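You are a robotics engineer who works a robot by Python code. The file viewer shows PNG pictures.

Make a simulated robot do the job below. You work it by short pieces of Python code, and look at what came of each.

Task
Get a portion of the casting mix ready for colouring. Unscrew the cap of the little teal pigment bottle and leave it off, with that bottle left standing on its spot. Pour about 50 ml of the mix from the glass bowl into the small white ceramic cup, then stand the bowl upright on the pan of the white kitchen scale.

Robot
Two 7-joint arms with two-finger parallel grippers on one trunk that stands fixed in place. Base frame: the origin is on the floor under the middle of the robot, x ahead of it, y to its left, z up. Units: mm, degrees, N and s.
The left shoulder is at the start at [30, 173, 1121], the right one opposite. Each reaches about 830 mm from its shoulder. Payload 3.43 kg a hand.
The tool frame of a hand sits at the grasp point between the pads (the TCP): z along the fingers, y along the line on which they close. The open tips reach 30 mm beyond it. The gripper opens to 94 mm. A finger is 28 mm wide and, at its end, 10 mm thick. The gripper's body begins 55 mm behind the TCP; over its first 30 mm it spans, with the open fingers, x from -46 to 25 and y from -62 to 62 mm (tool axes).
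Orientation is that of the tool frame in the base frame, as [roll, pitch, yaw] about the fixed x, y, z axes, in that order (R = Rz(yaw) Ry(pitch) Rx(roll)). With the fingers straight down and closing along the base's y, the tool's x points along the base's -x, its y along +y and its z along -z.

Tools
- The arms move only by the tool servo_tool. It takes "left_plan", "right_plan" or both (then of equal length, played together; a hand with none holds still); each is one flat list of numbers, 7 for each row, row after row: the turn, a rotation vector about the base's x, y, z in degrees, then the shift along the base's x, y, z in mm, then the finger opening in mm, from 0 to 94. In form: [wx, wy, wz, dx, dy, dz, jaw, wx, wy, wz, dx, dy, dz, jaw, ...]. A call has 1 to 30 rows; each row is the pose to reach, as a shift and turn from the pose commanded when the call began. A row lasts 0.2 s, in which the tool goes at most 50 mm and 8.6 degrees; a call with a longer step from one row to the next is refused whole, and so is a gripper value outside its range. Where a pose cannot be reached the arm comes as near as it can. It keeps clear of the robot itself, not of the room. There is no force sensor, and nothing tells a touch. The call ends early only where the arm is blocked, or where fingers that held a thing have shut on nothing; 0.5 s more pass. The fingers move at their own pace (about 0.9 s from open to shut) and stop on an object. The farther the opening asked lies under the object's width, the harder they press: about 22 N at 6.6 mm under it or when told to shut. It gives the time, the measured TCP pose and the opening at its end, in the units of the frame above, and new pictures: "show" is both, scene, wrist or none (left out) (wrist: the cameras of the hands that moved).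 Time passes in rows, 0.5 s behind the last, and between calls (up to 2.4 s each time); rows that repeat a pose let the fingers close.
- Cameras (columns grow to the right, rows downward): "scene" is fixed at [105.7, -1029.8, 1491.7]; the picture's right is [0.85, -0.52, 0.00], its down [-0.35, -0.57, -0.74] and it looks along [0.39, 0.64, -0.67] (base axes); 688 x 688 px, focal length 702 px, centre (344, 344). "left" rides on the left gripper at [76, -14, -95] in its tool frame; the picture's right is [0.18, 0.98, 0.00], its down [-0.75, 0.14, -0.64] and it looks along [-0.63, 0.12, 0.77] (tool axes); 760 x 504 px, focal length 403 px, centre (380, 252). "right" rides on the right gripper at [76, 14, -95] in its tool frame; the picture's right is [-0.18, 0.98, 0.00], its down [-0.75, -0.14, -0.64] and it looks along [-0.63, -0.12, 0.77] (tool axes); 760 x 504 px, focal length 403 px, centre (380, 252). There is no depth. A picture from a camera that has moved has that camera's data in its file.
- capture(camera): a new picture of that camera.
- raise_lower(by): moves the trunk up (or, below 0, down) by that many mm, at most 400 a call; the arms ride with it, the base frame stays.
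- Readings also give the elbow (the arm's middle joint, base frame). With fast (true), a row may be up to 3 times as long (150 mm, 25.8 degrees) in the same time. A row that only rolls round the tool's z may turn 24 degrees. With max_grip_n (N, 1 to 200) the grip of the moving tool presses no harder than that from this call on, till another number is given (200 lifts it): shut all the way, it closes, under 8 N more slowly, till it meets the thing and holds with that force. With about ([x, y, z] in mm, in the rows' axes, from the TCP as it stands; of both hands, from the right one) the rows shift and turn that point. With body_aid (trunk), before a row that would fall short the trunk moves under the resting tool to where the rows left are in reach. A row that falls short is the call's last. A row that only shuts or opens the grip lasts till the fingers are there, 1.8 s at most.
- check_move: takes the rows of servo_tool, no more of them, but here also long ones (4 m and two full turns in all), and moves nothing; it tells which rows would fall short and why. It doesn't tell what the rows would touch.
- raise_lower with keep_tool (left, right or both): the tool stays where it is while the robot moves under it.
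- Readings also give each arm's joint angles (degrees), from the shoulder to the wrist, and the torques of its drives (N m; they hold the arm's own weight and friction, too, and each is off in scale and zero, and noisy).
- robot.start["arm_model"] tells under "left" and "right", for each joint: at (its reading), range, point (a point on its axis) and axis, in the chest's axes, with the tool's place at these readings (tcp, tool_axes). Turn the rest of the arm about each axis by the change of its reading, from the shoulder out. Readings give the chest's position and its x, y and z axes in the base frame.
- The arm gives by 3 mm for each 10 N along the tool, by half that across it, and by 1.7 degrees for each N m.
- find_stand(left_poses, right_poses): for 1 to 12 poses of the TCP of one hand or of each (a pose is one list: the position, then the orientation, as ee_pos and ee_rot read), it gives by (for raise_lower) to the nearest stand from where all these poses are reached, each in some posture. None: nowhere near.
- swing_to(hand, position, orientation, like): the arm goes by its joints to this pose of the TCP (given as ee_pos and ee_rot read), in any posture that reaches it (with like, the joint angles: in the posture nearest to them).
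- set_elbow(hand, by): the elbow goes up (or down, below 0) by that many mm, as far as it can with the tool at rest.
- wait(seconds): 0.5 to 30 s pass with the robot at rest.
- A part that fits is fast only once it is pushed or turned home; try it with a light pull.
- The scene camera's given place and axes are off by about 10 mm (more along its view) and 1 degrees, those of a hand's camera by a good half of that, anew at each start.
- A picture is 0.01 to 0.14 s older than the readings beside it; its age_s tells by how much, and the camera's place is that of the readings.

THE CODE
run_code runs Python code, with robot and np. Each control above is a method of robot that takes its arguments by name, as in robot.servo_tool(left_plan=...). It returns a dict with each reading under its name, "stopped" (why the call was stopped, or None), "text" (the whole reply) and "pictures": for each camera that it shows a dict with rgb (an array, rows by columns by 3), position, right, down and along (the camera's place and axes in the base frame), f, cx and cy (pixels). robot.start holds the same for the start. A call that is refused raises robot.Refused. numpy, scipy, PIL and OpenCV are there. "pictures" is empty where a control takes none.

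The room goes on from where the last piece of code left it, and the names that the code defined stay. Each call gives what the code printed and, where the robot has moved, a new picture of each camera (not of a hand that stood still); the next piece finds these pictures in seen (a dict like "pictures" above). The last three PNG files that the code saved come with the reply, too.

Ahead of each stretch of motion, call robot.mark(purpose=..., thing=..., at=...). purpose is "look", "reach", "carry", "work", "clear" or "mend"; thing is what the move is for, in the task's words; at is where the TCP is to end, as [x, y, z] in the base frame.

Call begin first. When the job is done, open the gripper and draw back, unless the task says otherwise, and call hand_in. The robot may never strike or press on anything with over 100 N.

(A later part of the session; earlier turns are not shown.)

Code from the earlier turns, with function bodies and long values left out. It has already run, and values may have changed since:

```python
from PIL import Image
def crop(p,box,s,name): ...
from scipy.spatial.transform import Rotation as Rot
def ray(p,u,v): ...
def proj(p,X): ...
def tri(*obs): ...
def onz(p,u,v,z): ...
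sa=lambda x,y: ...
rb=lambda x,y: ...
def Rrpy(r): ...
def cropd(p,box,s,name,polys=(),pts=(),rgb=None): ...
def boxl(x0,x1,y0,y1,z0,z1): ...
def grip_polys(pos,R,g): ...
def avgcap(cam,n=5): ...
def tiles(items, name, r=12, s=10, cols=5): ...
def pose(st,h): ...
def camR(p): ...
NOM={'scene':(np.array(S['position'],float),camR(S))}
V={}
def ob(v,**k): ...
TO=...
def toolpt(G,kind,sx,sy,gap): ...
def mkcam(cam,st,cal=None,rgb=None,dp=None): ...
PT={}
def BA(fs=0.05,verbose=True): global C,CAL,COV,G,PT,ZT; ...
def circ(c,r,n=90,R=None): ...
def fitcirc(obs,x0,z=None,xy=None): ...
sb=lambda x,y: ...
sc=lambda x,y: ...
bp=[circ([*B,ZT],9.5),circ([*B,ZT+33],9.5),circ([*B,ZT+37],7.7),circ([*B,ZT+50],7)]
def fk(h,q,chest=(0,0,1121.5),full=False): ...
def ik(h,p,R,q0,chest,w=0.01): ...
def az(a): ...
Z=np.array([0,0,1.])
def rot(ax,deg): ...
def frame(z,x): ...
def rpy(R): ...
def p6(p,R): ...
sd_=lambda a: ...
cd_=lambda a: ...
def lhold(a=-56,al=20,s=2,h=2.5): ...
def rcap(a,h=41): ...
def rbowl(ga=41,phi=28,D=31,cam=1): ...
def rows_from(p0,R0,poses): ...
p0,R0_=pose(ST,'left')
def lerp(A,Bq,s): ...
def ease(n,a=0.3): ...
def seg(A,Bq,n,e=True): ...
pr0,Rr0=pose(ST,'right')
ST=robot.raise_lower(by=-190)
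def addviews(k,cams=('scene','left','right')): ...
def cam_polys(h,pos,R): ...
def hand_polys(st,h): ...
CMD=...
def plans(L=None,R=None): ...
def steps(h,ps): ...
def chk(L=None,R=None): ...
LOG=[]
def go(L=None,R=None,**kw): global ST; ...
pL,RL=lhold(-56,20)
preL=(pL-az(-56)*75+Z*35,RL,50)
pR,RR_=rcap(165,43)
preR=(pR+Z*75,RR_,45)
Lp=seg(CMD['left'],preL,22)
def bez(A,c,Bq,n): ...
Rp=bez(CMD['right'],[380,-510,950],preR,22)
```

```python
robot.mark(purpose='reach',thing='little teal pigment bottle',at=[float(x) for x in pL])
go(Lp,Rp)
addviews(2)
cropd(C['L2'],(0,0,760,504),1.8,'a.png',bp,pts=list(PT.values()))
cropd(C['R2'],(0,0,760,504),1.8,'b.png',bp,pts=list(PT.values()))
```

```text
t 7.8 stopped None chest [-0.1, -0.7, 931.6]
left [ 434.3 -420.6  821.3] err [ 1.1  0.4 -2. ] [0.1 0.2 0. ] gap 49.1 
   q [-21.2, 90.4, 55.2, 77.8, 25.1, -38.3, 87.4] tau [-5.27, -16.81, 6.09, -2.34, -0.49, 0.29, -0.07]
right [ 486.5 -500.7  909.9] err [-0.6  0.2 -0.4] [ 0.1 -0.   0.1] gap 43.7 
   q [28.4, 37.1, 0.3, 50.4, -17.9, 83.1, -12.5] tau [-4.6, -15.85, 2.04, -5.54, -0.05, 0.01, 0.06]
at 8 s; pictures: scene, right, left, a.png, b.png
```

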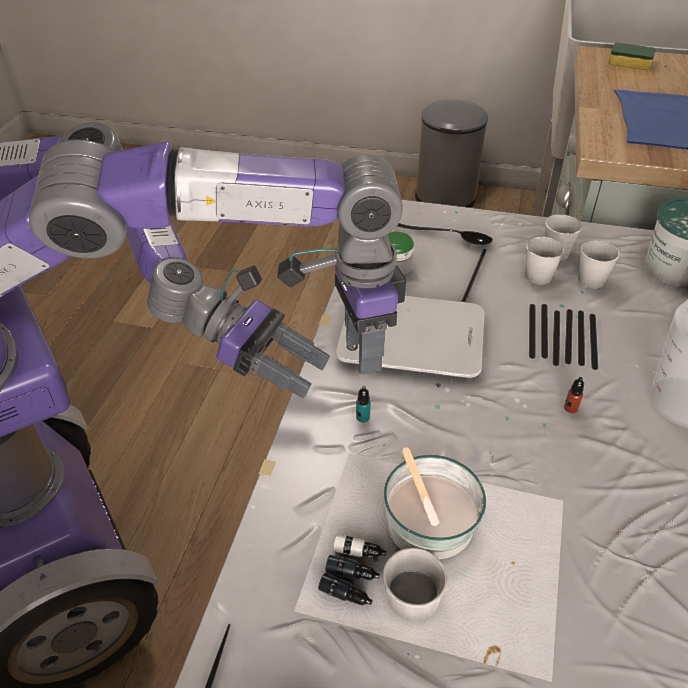

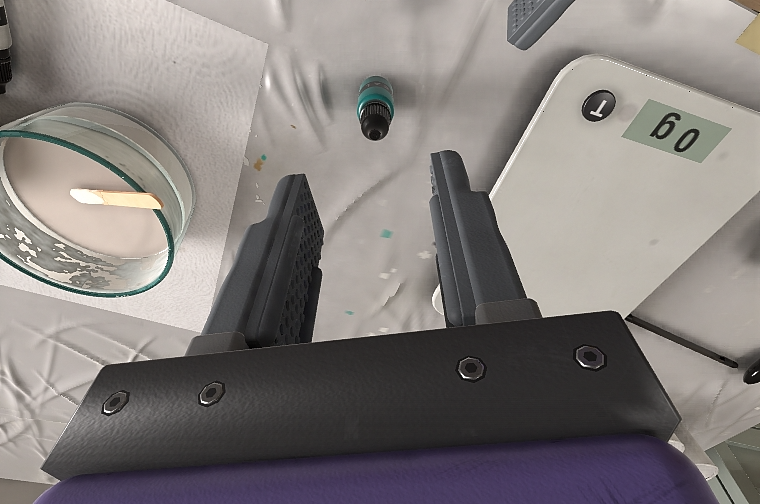

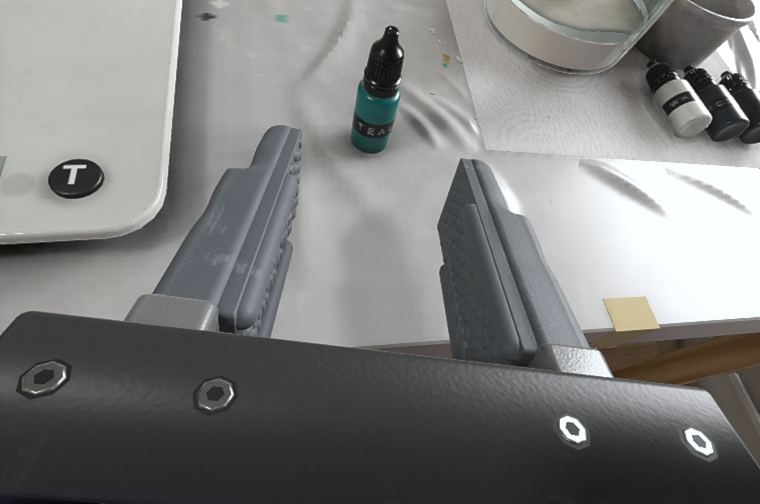

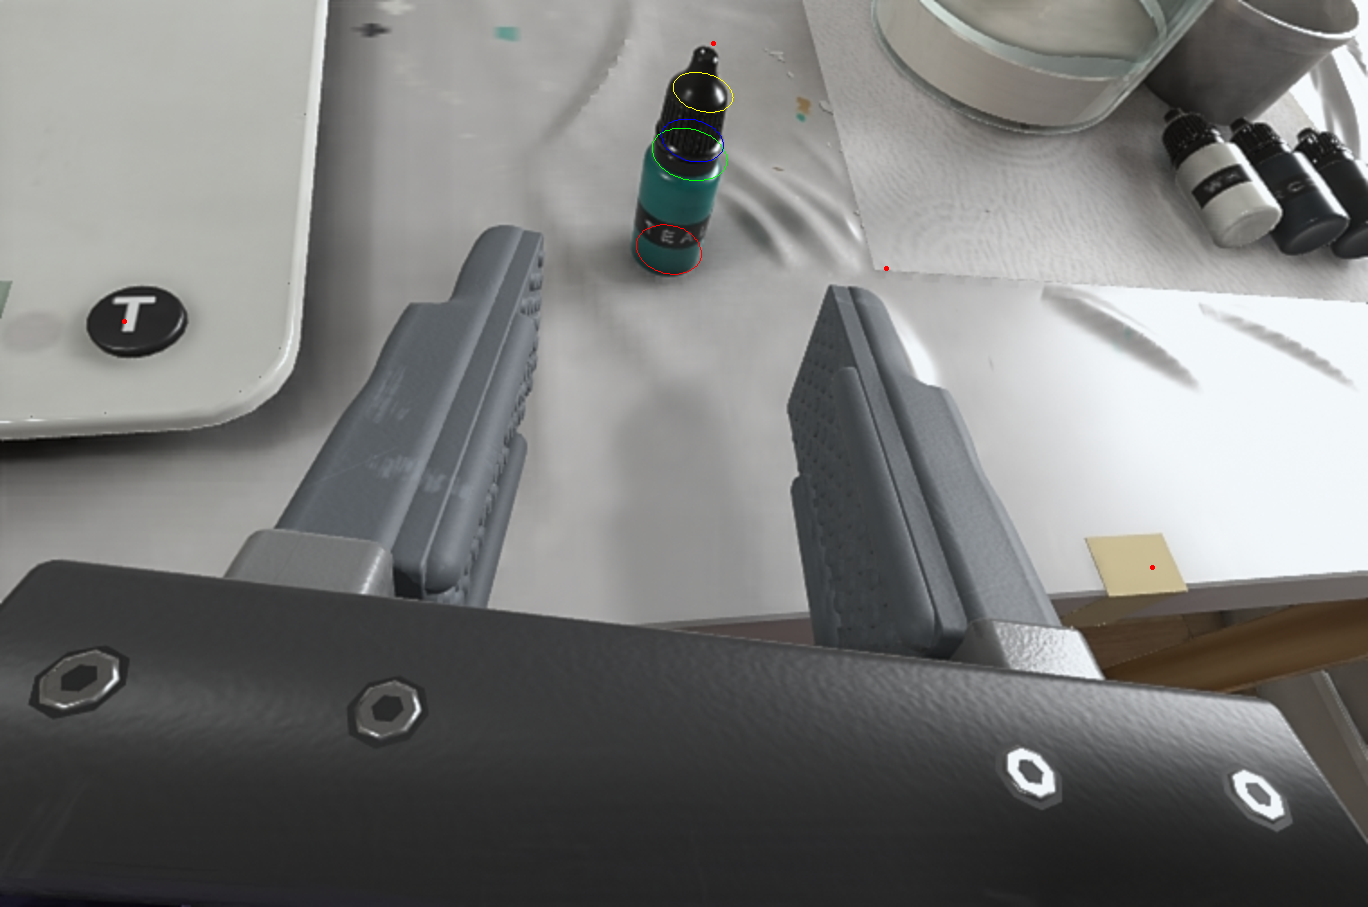

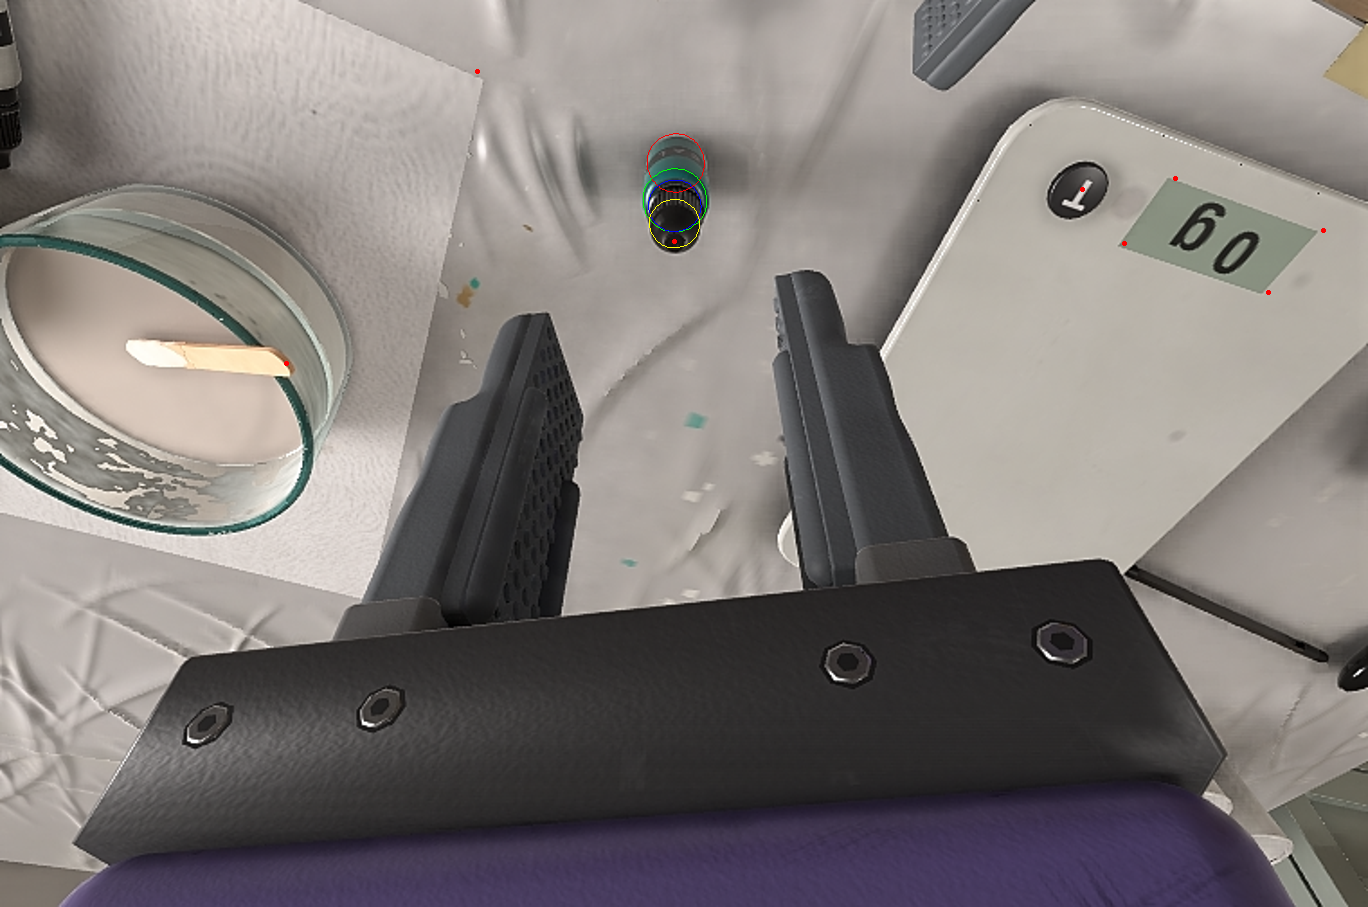

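```python
NOM['left']=(np.array([76.3,-14.2,-95.1]),NOM['left'][1]);NOM['right']=(np.array([76.3,14.2,-95.1]),NOM['right'][1])
def pose_from_cam(h,p):
    R=camR(p)@NOM[h][1].T;return p['position']-R@NOM[h][0],R
def pose(st,h):
    if 'cp_'+h in st: return st['cp_'+h]
    return np.array(st[h+'_ee_pos'],float),Rrpy(st[h+'_ee_rot'])
for n,(h,st,p) in V.items():
    if h!='scene':
        q=pose_from_cam(h,p);print(n,q[0],q[0]-st[h+'_ee_pos'],q[0]-fk(h,st[h+'_joint angles'],(0,0,round((st['chest position'][2]-1.5)/10)*10+1.5))[0]);st['cp_'+h]=q
def addviews(k,cams=('scene','left','right'),n=5):
    for c in cams:
        nm=c[0].upper()+str(k);p=avgcap(c,n)
        if c!='scene':
            ST['cp_'+c]=pose_from_cam(c,p);print(c,'cam pose',ST['cp_'+c][0],'err',ST['cp_'+c][0]-CMD[c][0])
        VV[nm]=(c,ST,p);C2[nm]=mkcam(c,ST,rgb=p['rgb'])
VV={};C2={}
q=lambda x,y,s=0.7:(x/1.8,y/1.8,s)
ob('L2',tip=q(706,50),btn=q(137,318,1),t_tow1=q(877,269),t_tape1=q(1136,564,1),t_sp4=q(507,33),t_sp5=q(371,30),t_sp6=q(801,118))
ob('R2',tip=q(674,242),btn=q(1078,190.5),t_tow1=q(483,78),d1=q(1170,178),d2=q(1120,245),d3=q(1263,293),d4=q(1317,231),t_sp4=q(695,421),t_sp6=q(475,284),t_sp7=q(629,563),stick=q(293,366,2))
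ob('S0',t_sp4=sa(549,147),t_sp5=sa(553,60),t_sp7=sa(828,194))
ob('R1',brush=(170.5,221.5,1))
TO+=[('L2','left','tip',1,-1,*q(543,233,1)),('L2','left','tip',1,1,*q(832,285,1)),('L2','left','tip',-1,1,*q(787,408,1.5)),
('R2','right','tip',1,-1,*q(547,313,1)),('R2','right','tip',-1,-1,*q(584,420,1.5)),('R2','right','tip',1,1,*q(775,276,1))]
BA()
B=PT['tip'][:2]
bp=[circ([*B,ZT+.5],9.8),circ([*B,ZT+30],10),circ([*B,ZT+33],8.3),circ([*B,ZT+37],8.3),circ([*B,ZT+49],7.5)]
cropd(C['L2'],(325,15,435,160),7,'a.png',bp)
cropd(C['L2'],(470,0,760,150),4.5,'b.png')
cropd(C['R2'],(0,90,210,310),5,'c.png')
```

```text
R0 [ 147.7 -525.8 1072.2] [-0.   0.6 -0.6] [ 0.1 -0.1  0.1]
L0 [ 422.3  -77.7 1130.9] [ 0.1 -1.5  0.5] [-0.3 -1.   0.9]
L1 [422.1 -77.2 940.4] [-0.1  1.1  0.6] [-0.5  0.1  0.4]
R1 [ 147.2 -526.3  882.3] [-0.  -1.  -1.2] [ 0.5 -0.1 -0.2]
L2 [ 434.1 -420.2  822. ] [-0.2  0.4  0.7] [ 0.9  0.9 -0.7]
R2 [ 487.5 -500.3  910.3] [1.  0.4 0.4] [0.9 1.1 1. ]
cost 24.730618991353225 124
scene [21.59, -5.75, -16.4, -0.62, 0.31, 0.32, -0.0] [1.53, 1.79, 1.79, 0.1, 0.09, 0.08, 0.05]
left [1.49, 2.03, 10.52, -0.36, 0.06, -0.13, -0.0] [0.19, 0.43, 0.66, 0.08, 0.08, 0.05, 0.05]
right [2.25, 0.18, -7.14, -0.16, 0.21, -0.73, -0.0] [0.25, 0.46, 0.74, 0.1, 0.08, 0.07, 0.05]
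{'sx': 24.2, 'sz': -64.1, 's1': 39.6, 's2': 21.7, 'tw': 13.8, 'tz': 29.5, 'ty': 0.8, 'fx': 7.5, 'fy': 15.7, 'fz': -49.1} ZT 760.1784068874833 0.7577528052119442
brush [ 200.8 -677.7  761.4] [0.6 0.7 1.2]
btn [ 542.9 -386.2  780.2] [0.7 0.4 0.9]
d1 [ 551.2 -359.5  779.8] [0.7 0.5 1. ]
d2 [ 568.3 -375.2  779.5] [0.7 0.5 1. ]
d3 [ 608.5 -330.9  779.1] [0.8 0.6 1. ]
d4 [ 590.6 -315.8  779.2] [0.8 0.6 1. ]
spoon [ 809.8 -122.6  762.4] [1.8 1.1 1.8]
stick [ 473.  -620.4  828.3] [1.  1.  1.3]
t_corner [826.2  -6.2 760.2] [1.5 1.2 0.9]
t_sp1 [ 936.2 -147.6  760.2] [1.6 1.1 0.9]
t_sp2 [ 697.1 -162.5  760.2] [1.1 0.9 0.9]
t_sp3 [ 917.8 -133.5  760.2] [1.6 1.1 0.9]
t_sp4 [ 589.9 -540.6  760.2] [0.7 0.7 0.8]
t_sp5 [ 617.2 -506.1  760. ] [0.9 0.7 0.8]
t_sp6 [ 495.7 -589.4  759.9] [0.6 0.8 0.9]
t_sp7 [ 659.9 -609.7  760.2] [1.  0.9 0.9]
t_tape1 [ 334.1 -508.9  760.1] [0.6 0.6 0.8]
t_tape2 [ 548.8 -293.1  760.3] [0.9 0.8 0.9]
t_tape3 [751.8 -91.  760.3] [1.3 1.  0.9]
t_tow1 [ 438.2 -545.7  760.4] [0.5 0.6 0.8]
t_tow2 [ 268.7 -701.4  760.2] [0.7 0.8 0.9]
tip [ 488.6 -501.5  822.3] [0.5 0.5 0.7]
at 8 s; pictures: a.png, b.png, c.png
```

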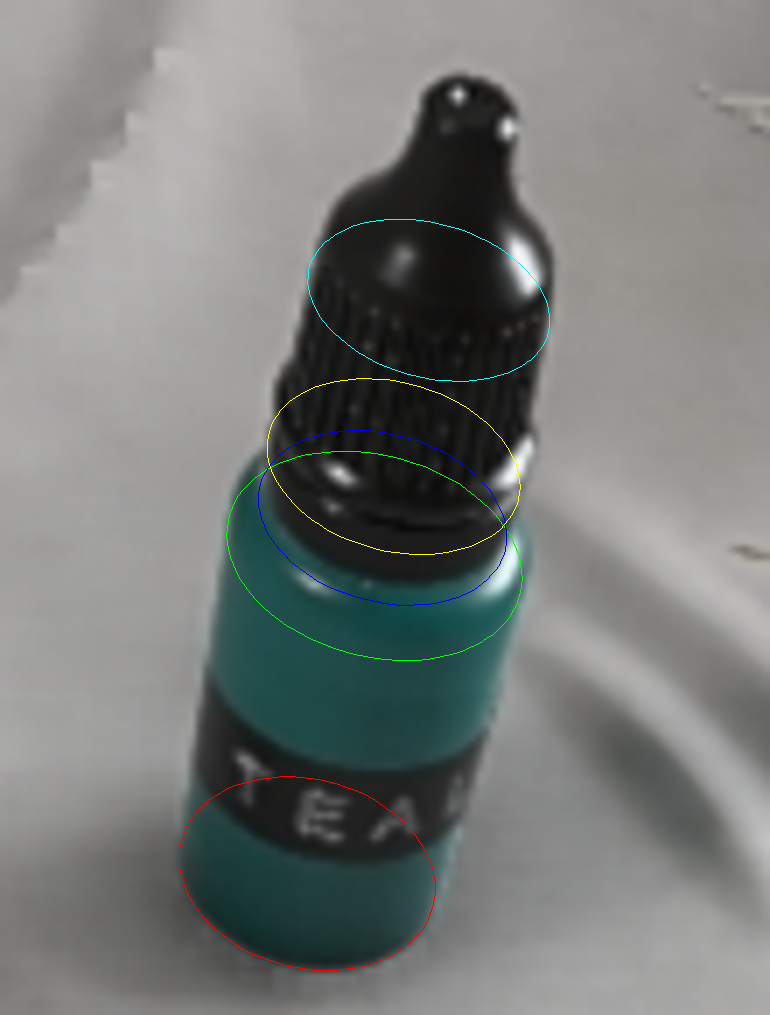

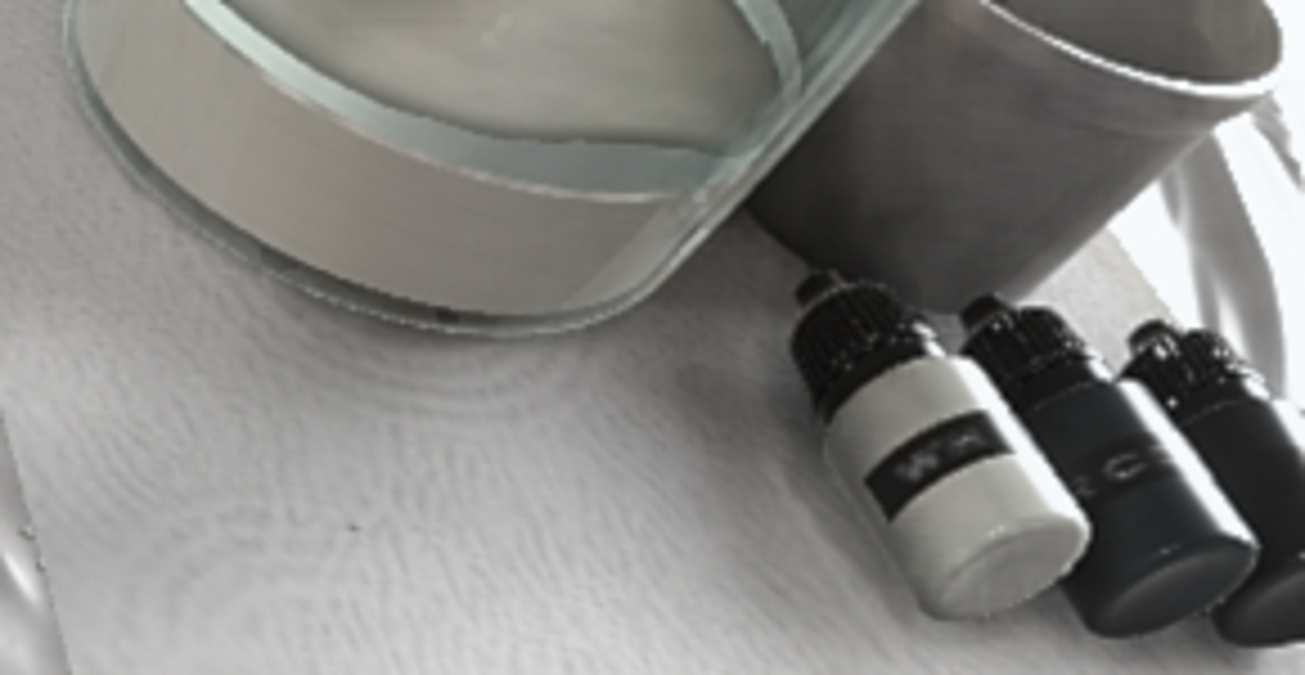

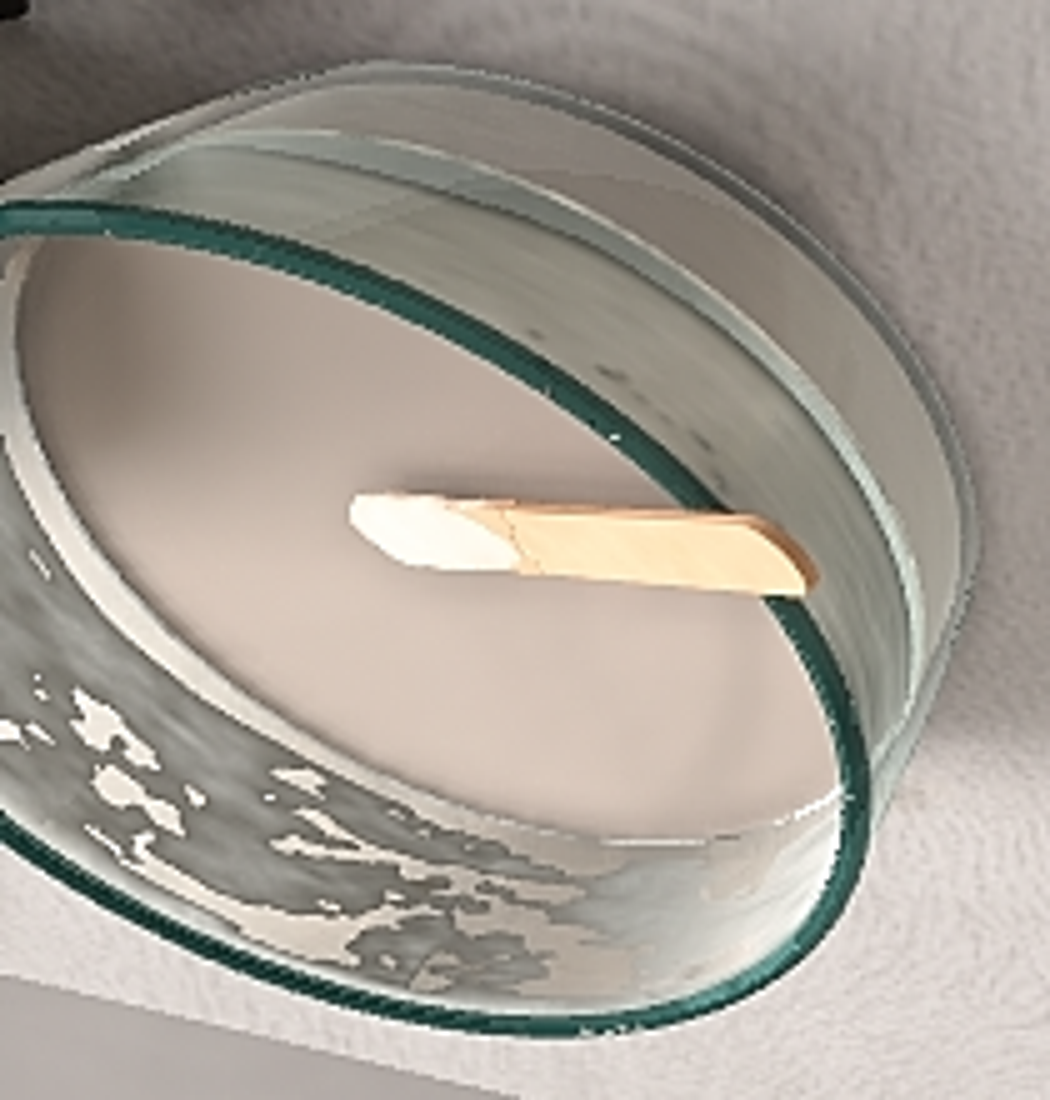

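```python
pL,RL=lhold(-56,20,s=2,h=3.2);pL=pL-np.array([0.7,0.6,-1.0])
Lp=bez(CMD['left'],pL-az(-56)*30+Z*4,(pL,RL,40),8)+[(pL,RL,0)]*5
pR,RR_=rcap(165,44.5)
Rp=[CMD['right']]*4+seg(CMD['right'],(pR,RR_,32),9)
chk(Lp,Rp)
robot.mark(purpose='reach',thing='little teal pigment bottle',at=[float(x) for x in pL])
go(Lp,Rp)
addviews(3)
cropd(C2['L3'],(200,0,600,330),3,'a.png',bp)
cropd(C2['R3'],(220,60,620,360),3,'b.png',bp)
cropd(C2['S3'],(230,270,430,440),5,'c.png')
```

```text
[array([15.5,  0. ]), array([10.7,  0. ])] every row is in reach
t 11.0 stopped None chest [-0.1, -0.7, 931.6]
left [ 476.3 -483.   787.5] err [ 0.4  1.3 -0.3] [ 0.1 -0.   0.2] gap 19.7 
   q [-36.3, 101.4, 50.3, 40.8, 37.5, -19.9, 77.3] tau [-5.04, -19.87, 3.4, -3.24, -0.18, 0.41, -0.02]
right [ 488.9 -502.1  834.5] err [ 0.3 -0.6 -0.2] [0.1 0.1 0.1] gap 30.8 
   q [30.5, 40.0, -0.4, 58.6, -17.8, 71.8, -11.7] tau [-4.88, -15.76, 2.15, -5.87, -0.05, 0.11, 0.06]
left cam pose [ 476.3 -483.   788.2] err [0.3 1.3 0.4]
right cam pose [ 488.9 -501.8  835.5] err [ 0.3 -0.4  0.8]
at 11 s; pictures: scene, right, left, a.png, b.png, c.png
```

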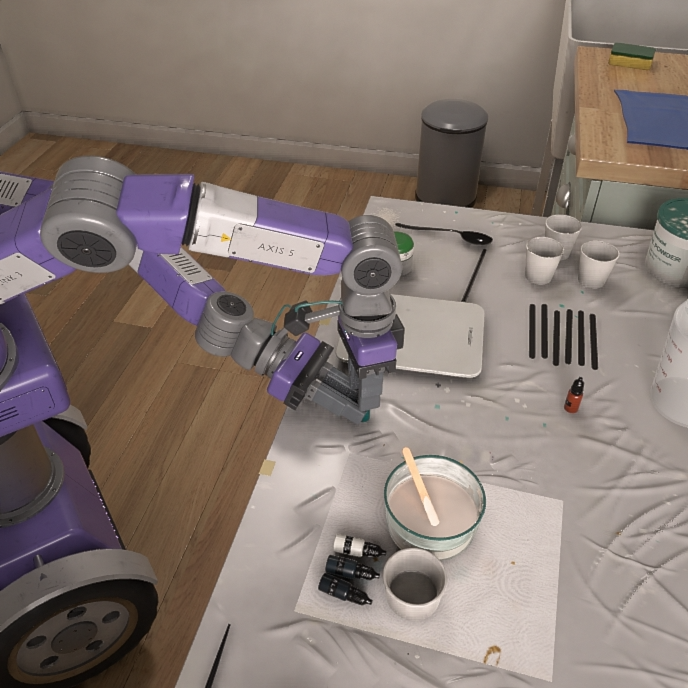

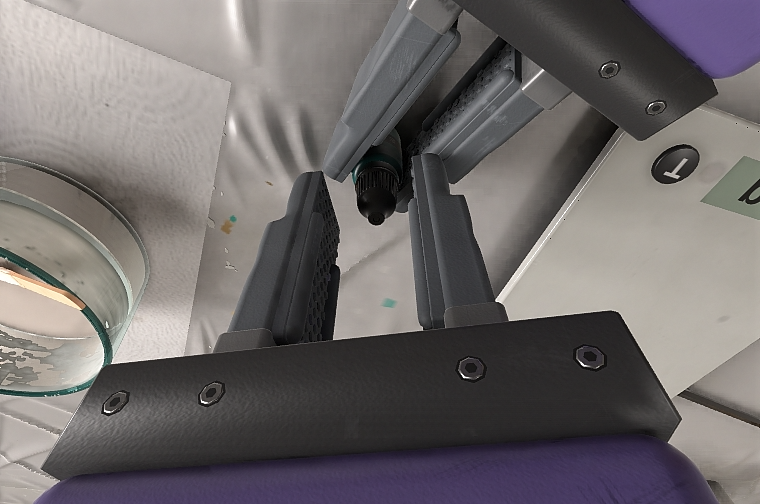

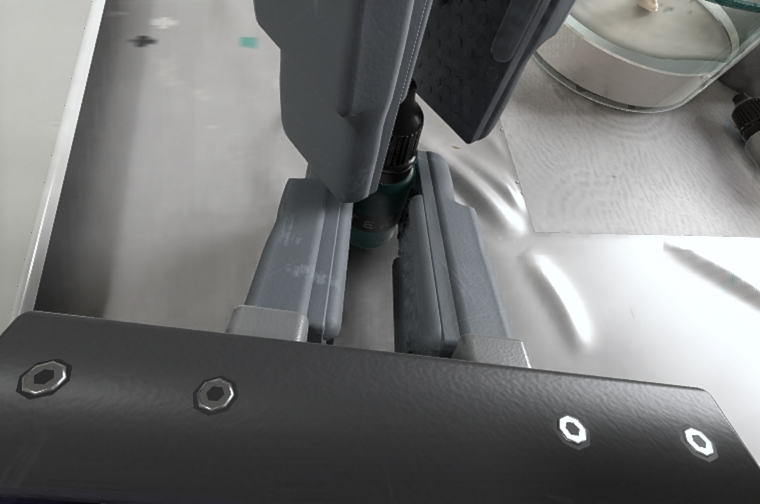

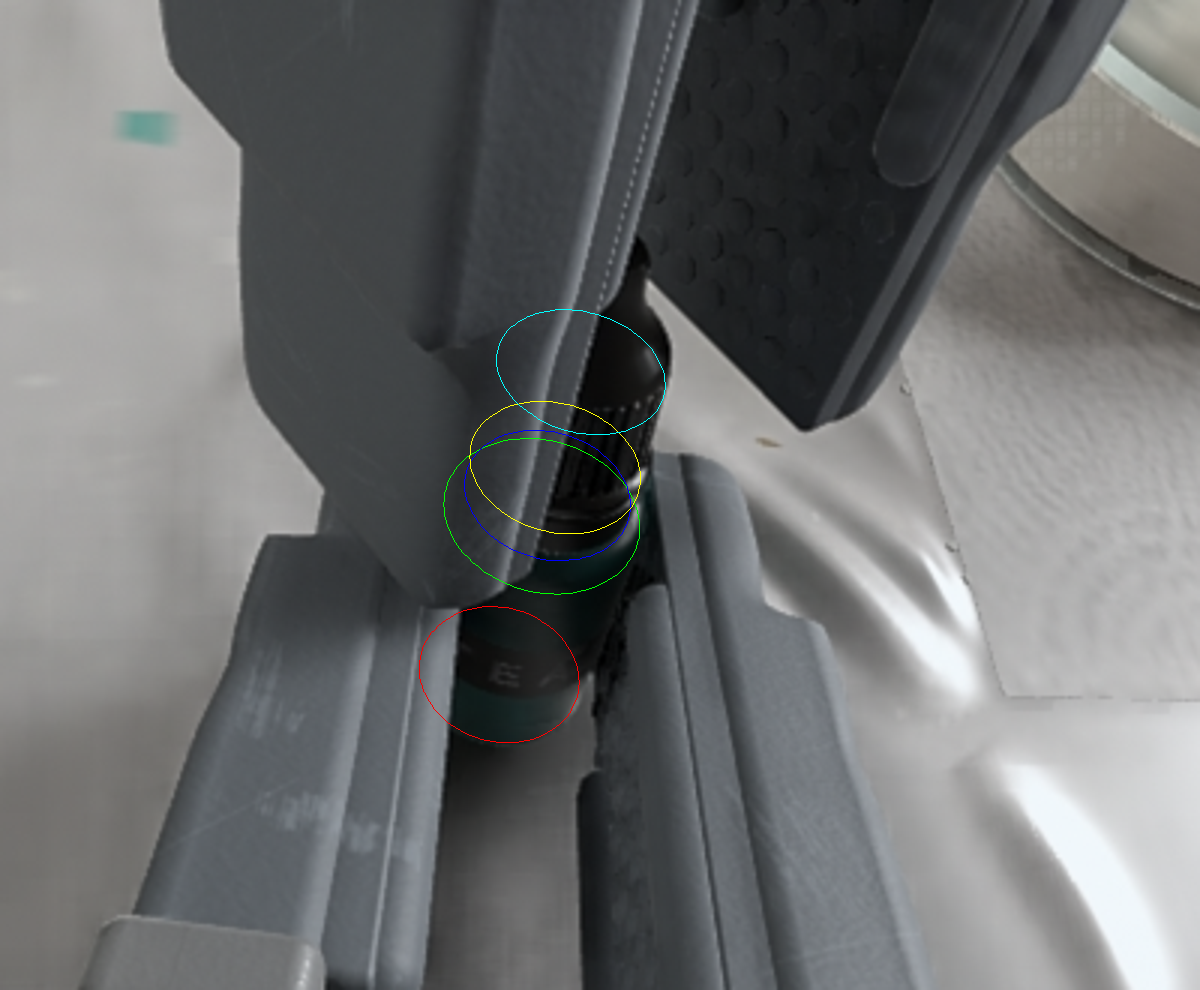

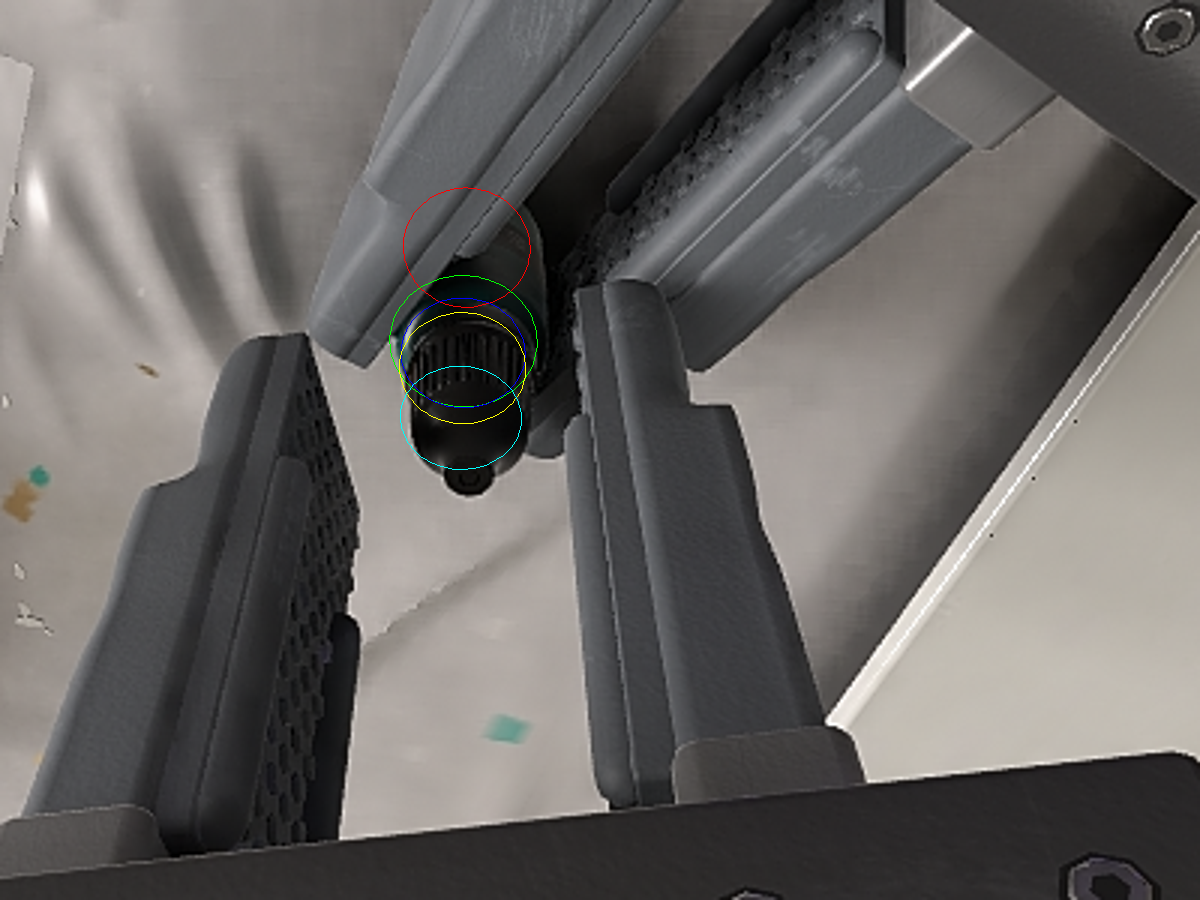

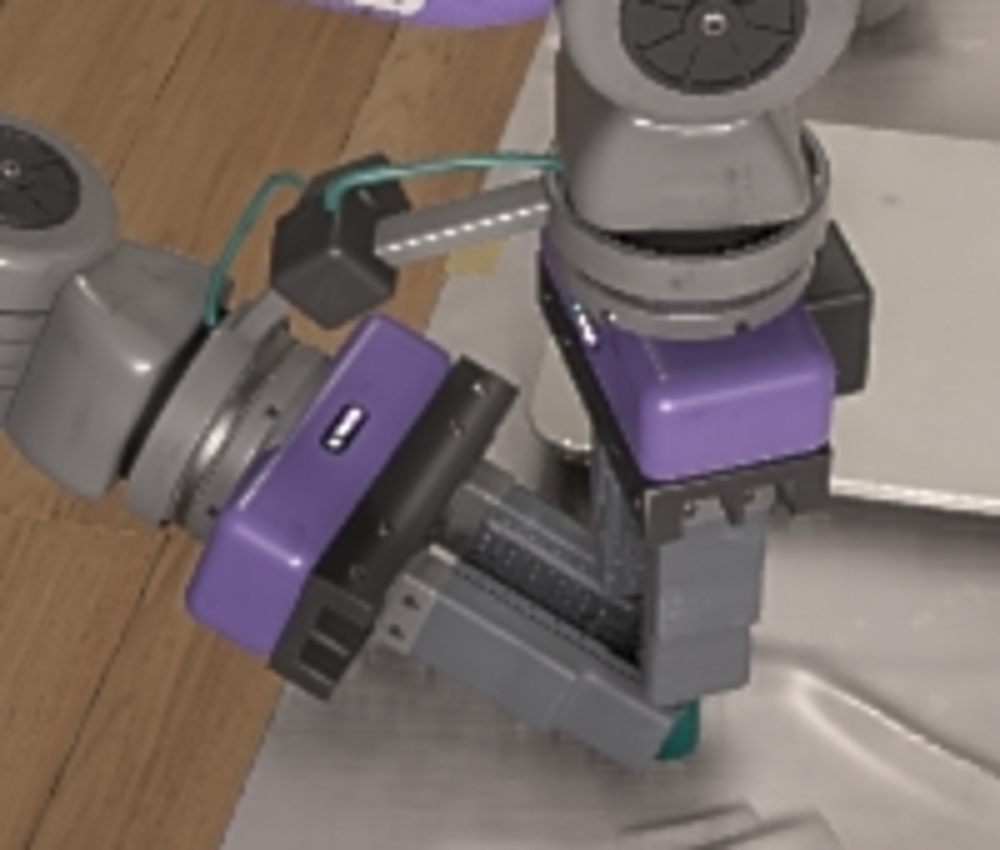

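```python
tp=onz(C2['R3'],376.3,219,822.5);print(tp,tp-ST['cp_right'][0])
pC=CMD['right'][0]+np.r_[(tp-ST['cp_right'][0])[:2]*0.8,-1.3];print(pC)
RA=lambda a:frame(-Z,az(a))
Rp=[(pC,RA(165),0)]*4+[(pC+Z*0.8*s,RA(165+180*s),0) for s in ease(13)]
chk(None,Rp)
robot.mark(purpose='work',thing='cap of the teal pigment bottle',at=[float(x) for x in pC])
go(None,Rp)
addviews(4)
cropd(C2['L4'],(280,30,520,280),4,'a.png',rgb=(255*(C2['L4']['rgb']/255)**.6).astype(np.uint8))
cropd(C2['R4'],(280,60,480,260),5,'b.png',bp,rgb=(255*(C2['R4']['rgb']/255)**.6).astype(np.uint8))
```

```text
[ 488.4 -500.1  822.5] [ -0.5   1.7 -13. ]
[ 488.2 -500.1  833.4]
[array([ 1.9, 17.6])] every row is in reach
t 15.0 stopped None chest [-0.3, -0.6, 931.8]
left [ 476.2 -482.8  787.6] err [ 0.3  1.5 -0.2] [ 0.1 -0.   0.2] gap 19.7 
   q [-36.2, 101.4, 50.3, 40.9, 37.4, -20.0, 77.4] tau [-5.39, -19.44, 3.41, -3.43, -0.14, 0.47, -0.07]
right [ 488.3 -500.5  833.8] err [ 0.1 -0.4 -0.4] [-0.1  0.   0.1] gap 14.1 
   q [57.7, 51.3, 61.9, 59.8, -63.4, 87.0, -172.6] tau [-4.97, -16.16, 6.17, -2.97, 0.07, 0.03, 0.02]
left cam pose [ 476.2 -482.7  788.3] err [0.3 1.6 0.5]
right cam pose [ 489.1 -499.4  835.6] err [0.9 0.6 1.4]
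at 15 s; pictures: scene, right, a.png, b.png
```

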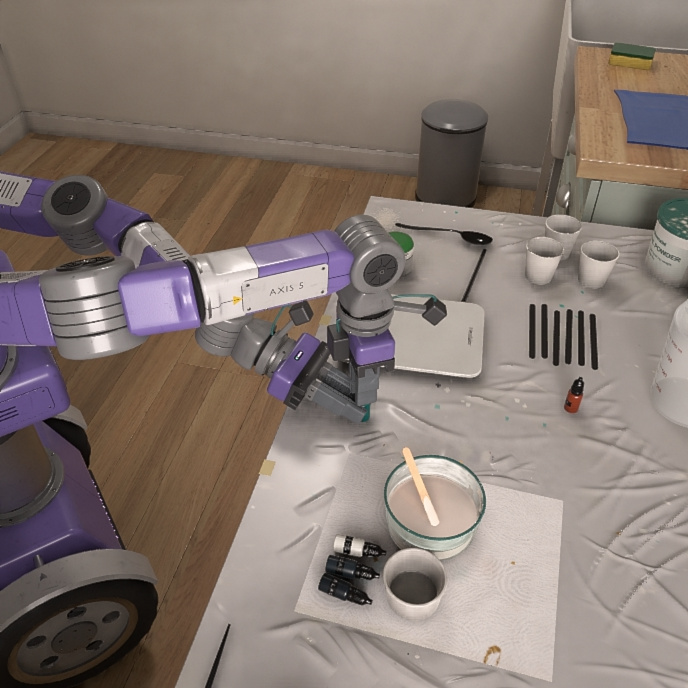

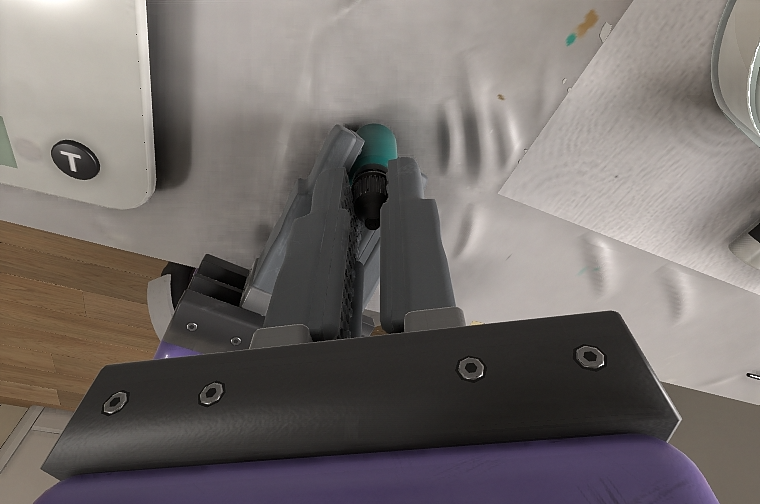

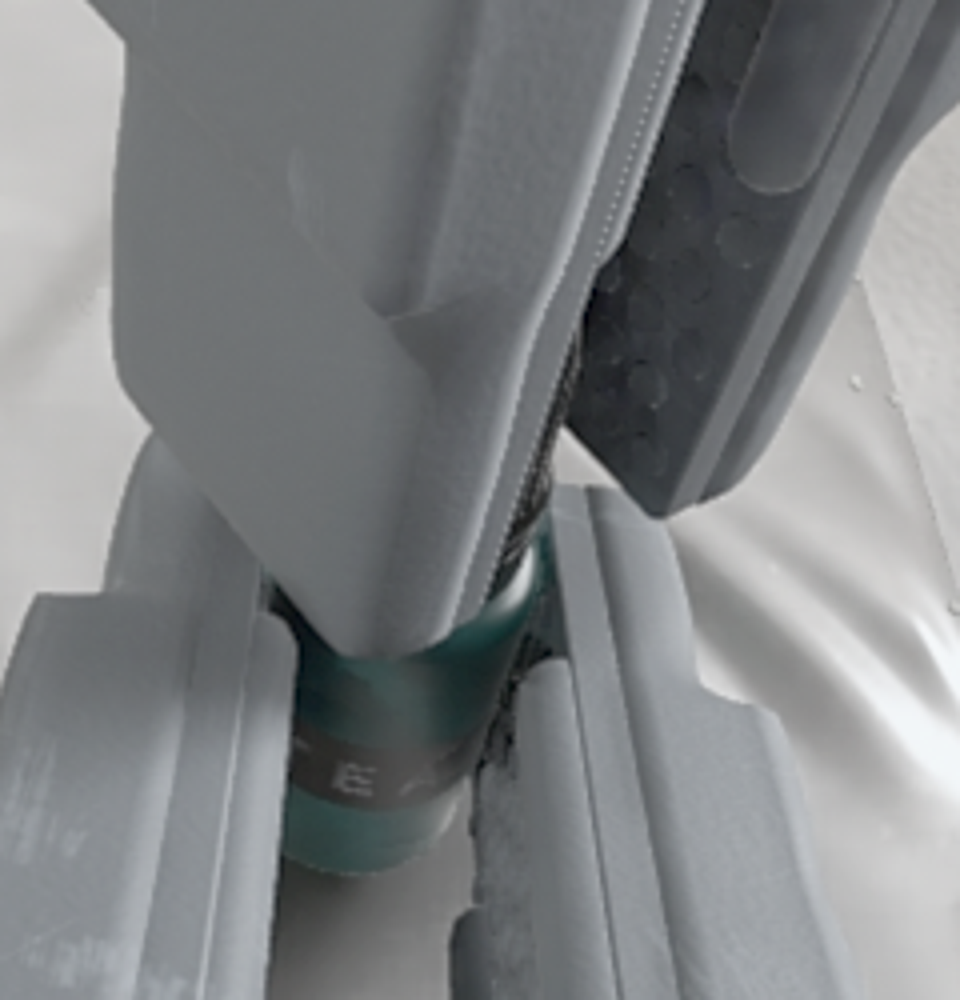

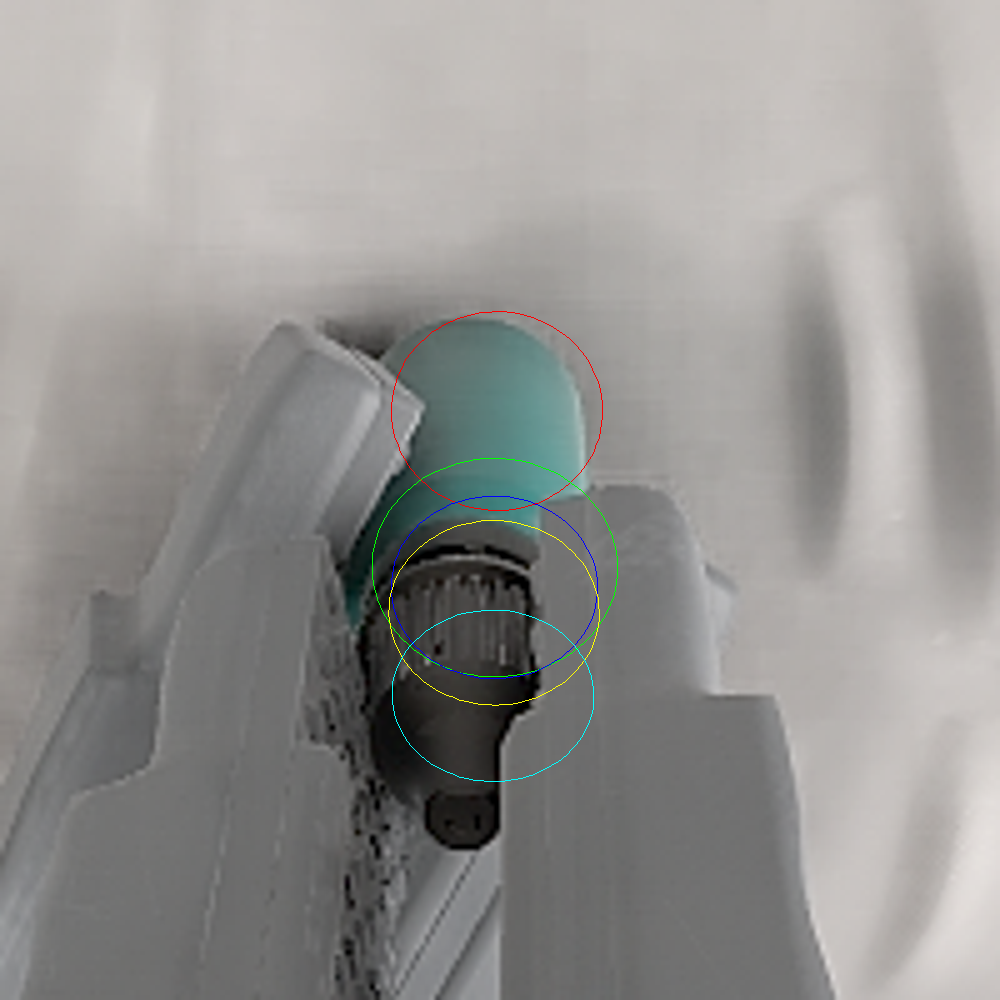

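```python
print(tri((C2['R3'],376.3,219),(C2['R4'],372.4,224)))
pC=CMD['right'][0]+[0,0,-0.3]
Rp=[(pC,RA(345),26)]*2+[(pC,RA(345-185*s),26) for s in ease(10,.25)]+[(pC,RA(160),0)]*3+[(pC+Z*0.9*s,RA(160+178*s),0) for s in ease(12)]
chk(None,Rp)
robot.mark(purpose='work',thing='cap of the teal pigment bottle',at=[float(x) for x in pC])
go(None,Rp)
addviews(5)
gam=lambda p:(255*(p['rgb']/255)**.6).astype(np.uint8)
cropd(C2['L5'],(280,30,520,280),4,'a.png',rgb=gam(C2['L5']))
def side(ims,name):
    o=Image.new('RGB',(sum(i.width for i in ims),max(i.height for i in ims)));x=0
    for i in ims:o.paste(i,(x,0));x+=i.width
    o.save(name)
side([cropd(C2[n],(345,115,405,240),8,None,rgb=gam(C2[n])) for n in('R3','R4','R5')],'b.png')
```

```text
(array([ 488.3, -499.6,  823. ]), array([0.4, 0.4]))
[array([ 0.3, 22.6])] right hand would fall short: row 12, 13, 14, 15, 16 (row 12: joint 7 at its end (1 is at the shoulder); short by 2.0 mm and 171.0 degrees; another posture of the arm reaches the last pose; with body_aid the robot looks for a place from which the rows are in reach)
t 22.0 stopped None chest [-0.1, -0.7, 931.2]
left [ 476.6 -482.7  787.5] err [ 0.7  1.6 -0.3] [0.  0.  0.1] gap 19.7 
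   q [-36.2, 101.3, 50.3, 40.9, 37.5, -19.9, 77.4] tau [-5.48, -19.68, 3.31, -3.43, -0.19, 0.48, -0.08]
right [ 488.4 -500.3  834.2] err [ 0.2 -0.2 -0.6] [ 0.  -0.2  0. ] gap 14.0 
   q [57.4, 50.6, 60.6, 60.0, -62.3, 86.4, -165.6] tau [-4.43, -16.12, 6.33, -2.6, -0.03, 0.0, 0.05]
left cam pose [ 476.6 -482.7  788.1] err [0.6 1.7 0.3]
right cam pose [ 487.8 -500.9  836.1] err [-0.4 -0.8  1.3]
at 22 s; pictures: scene, right, a.png, b.png
```

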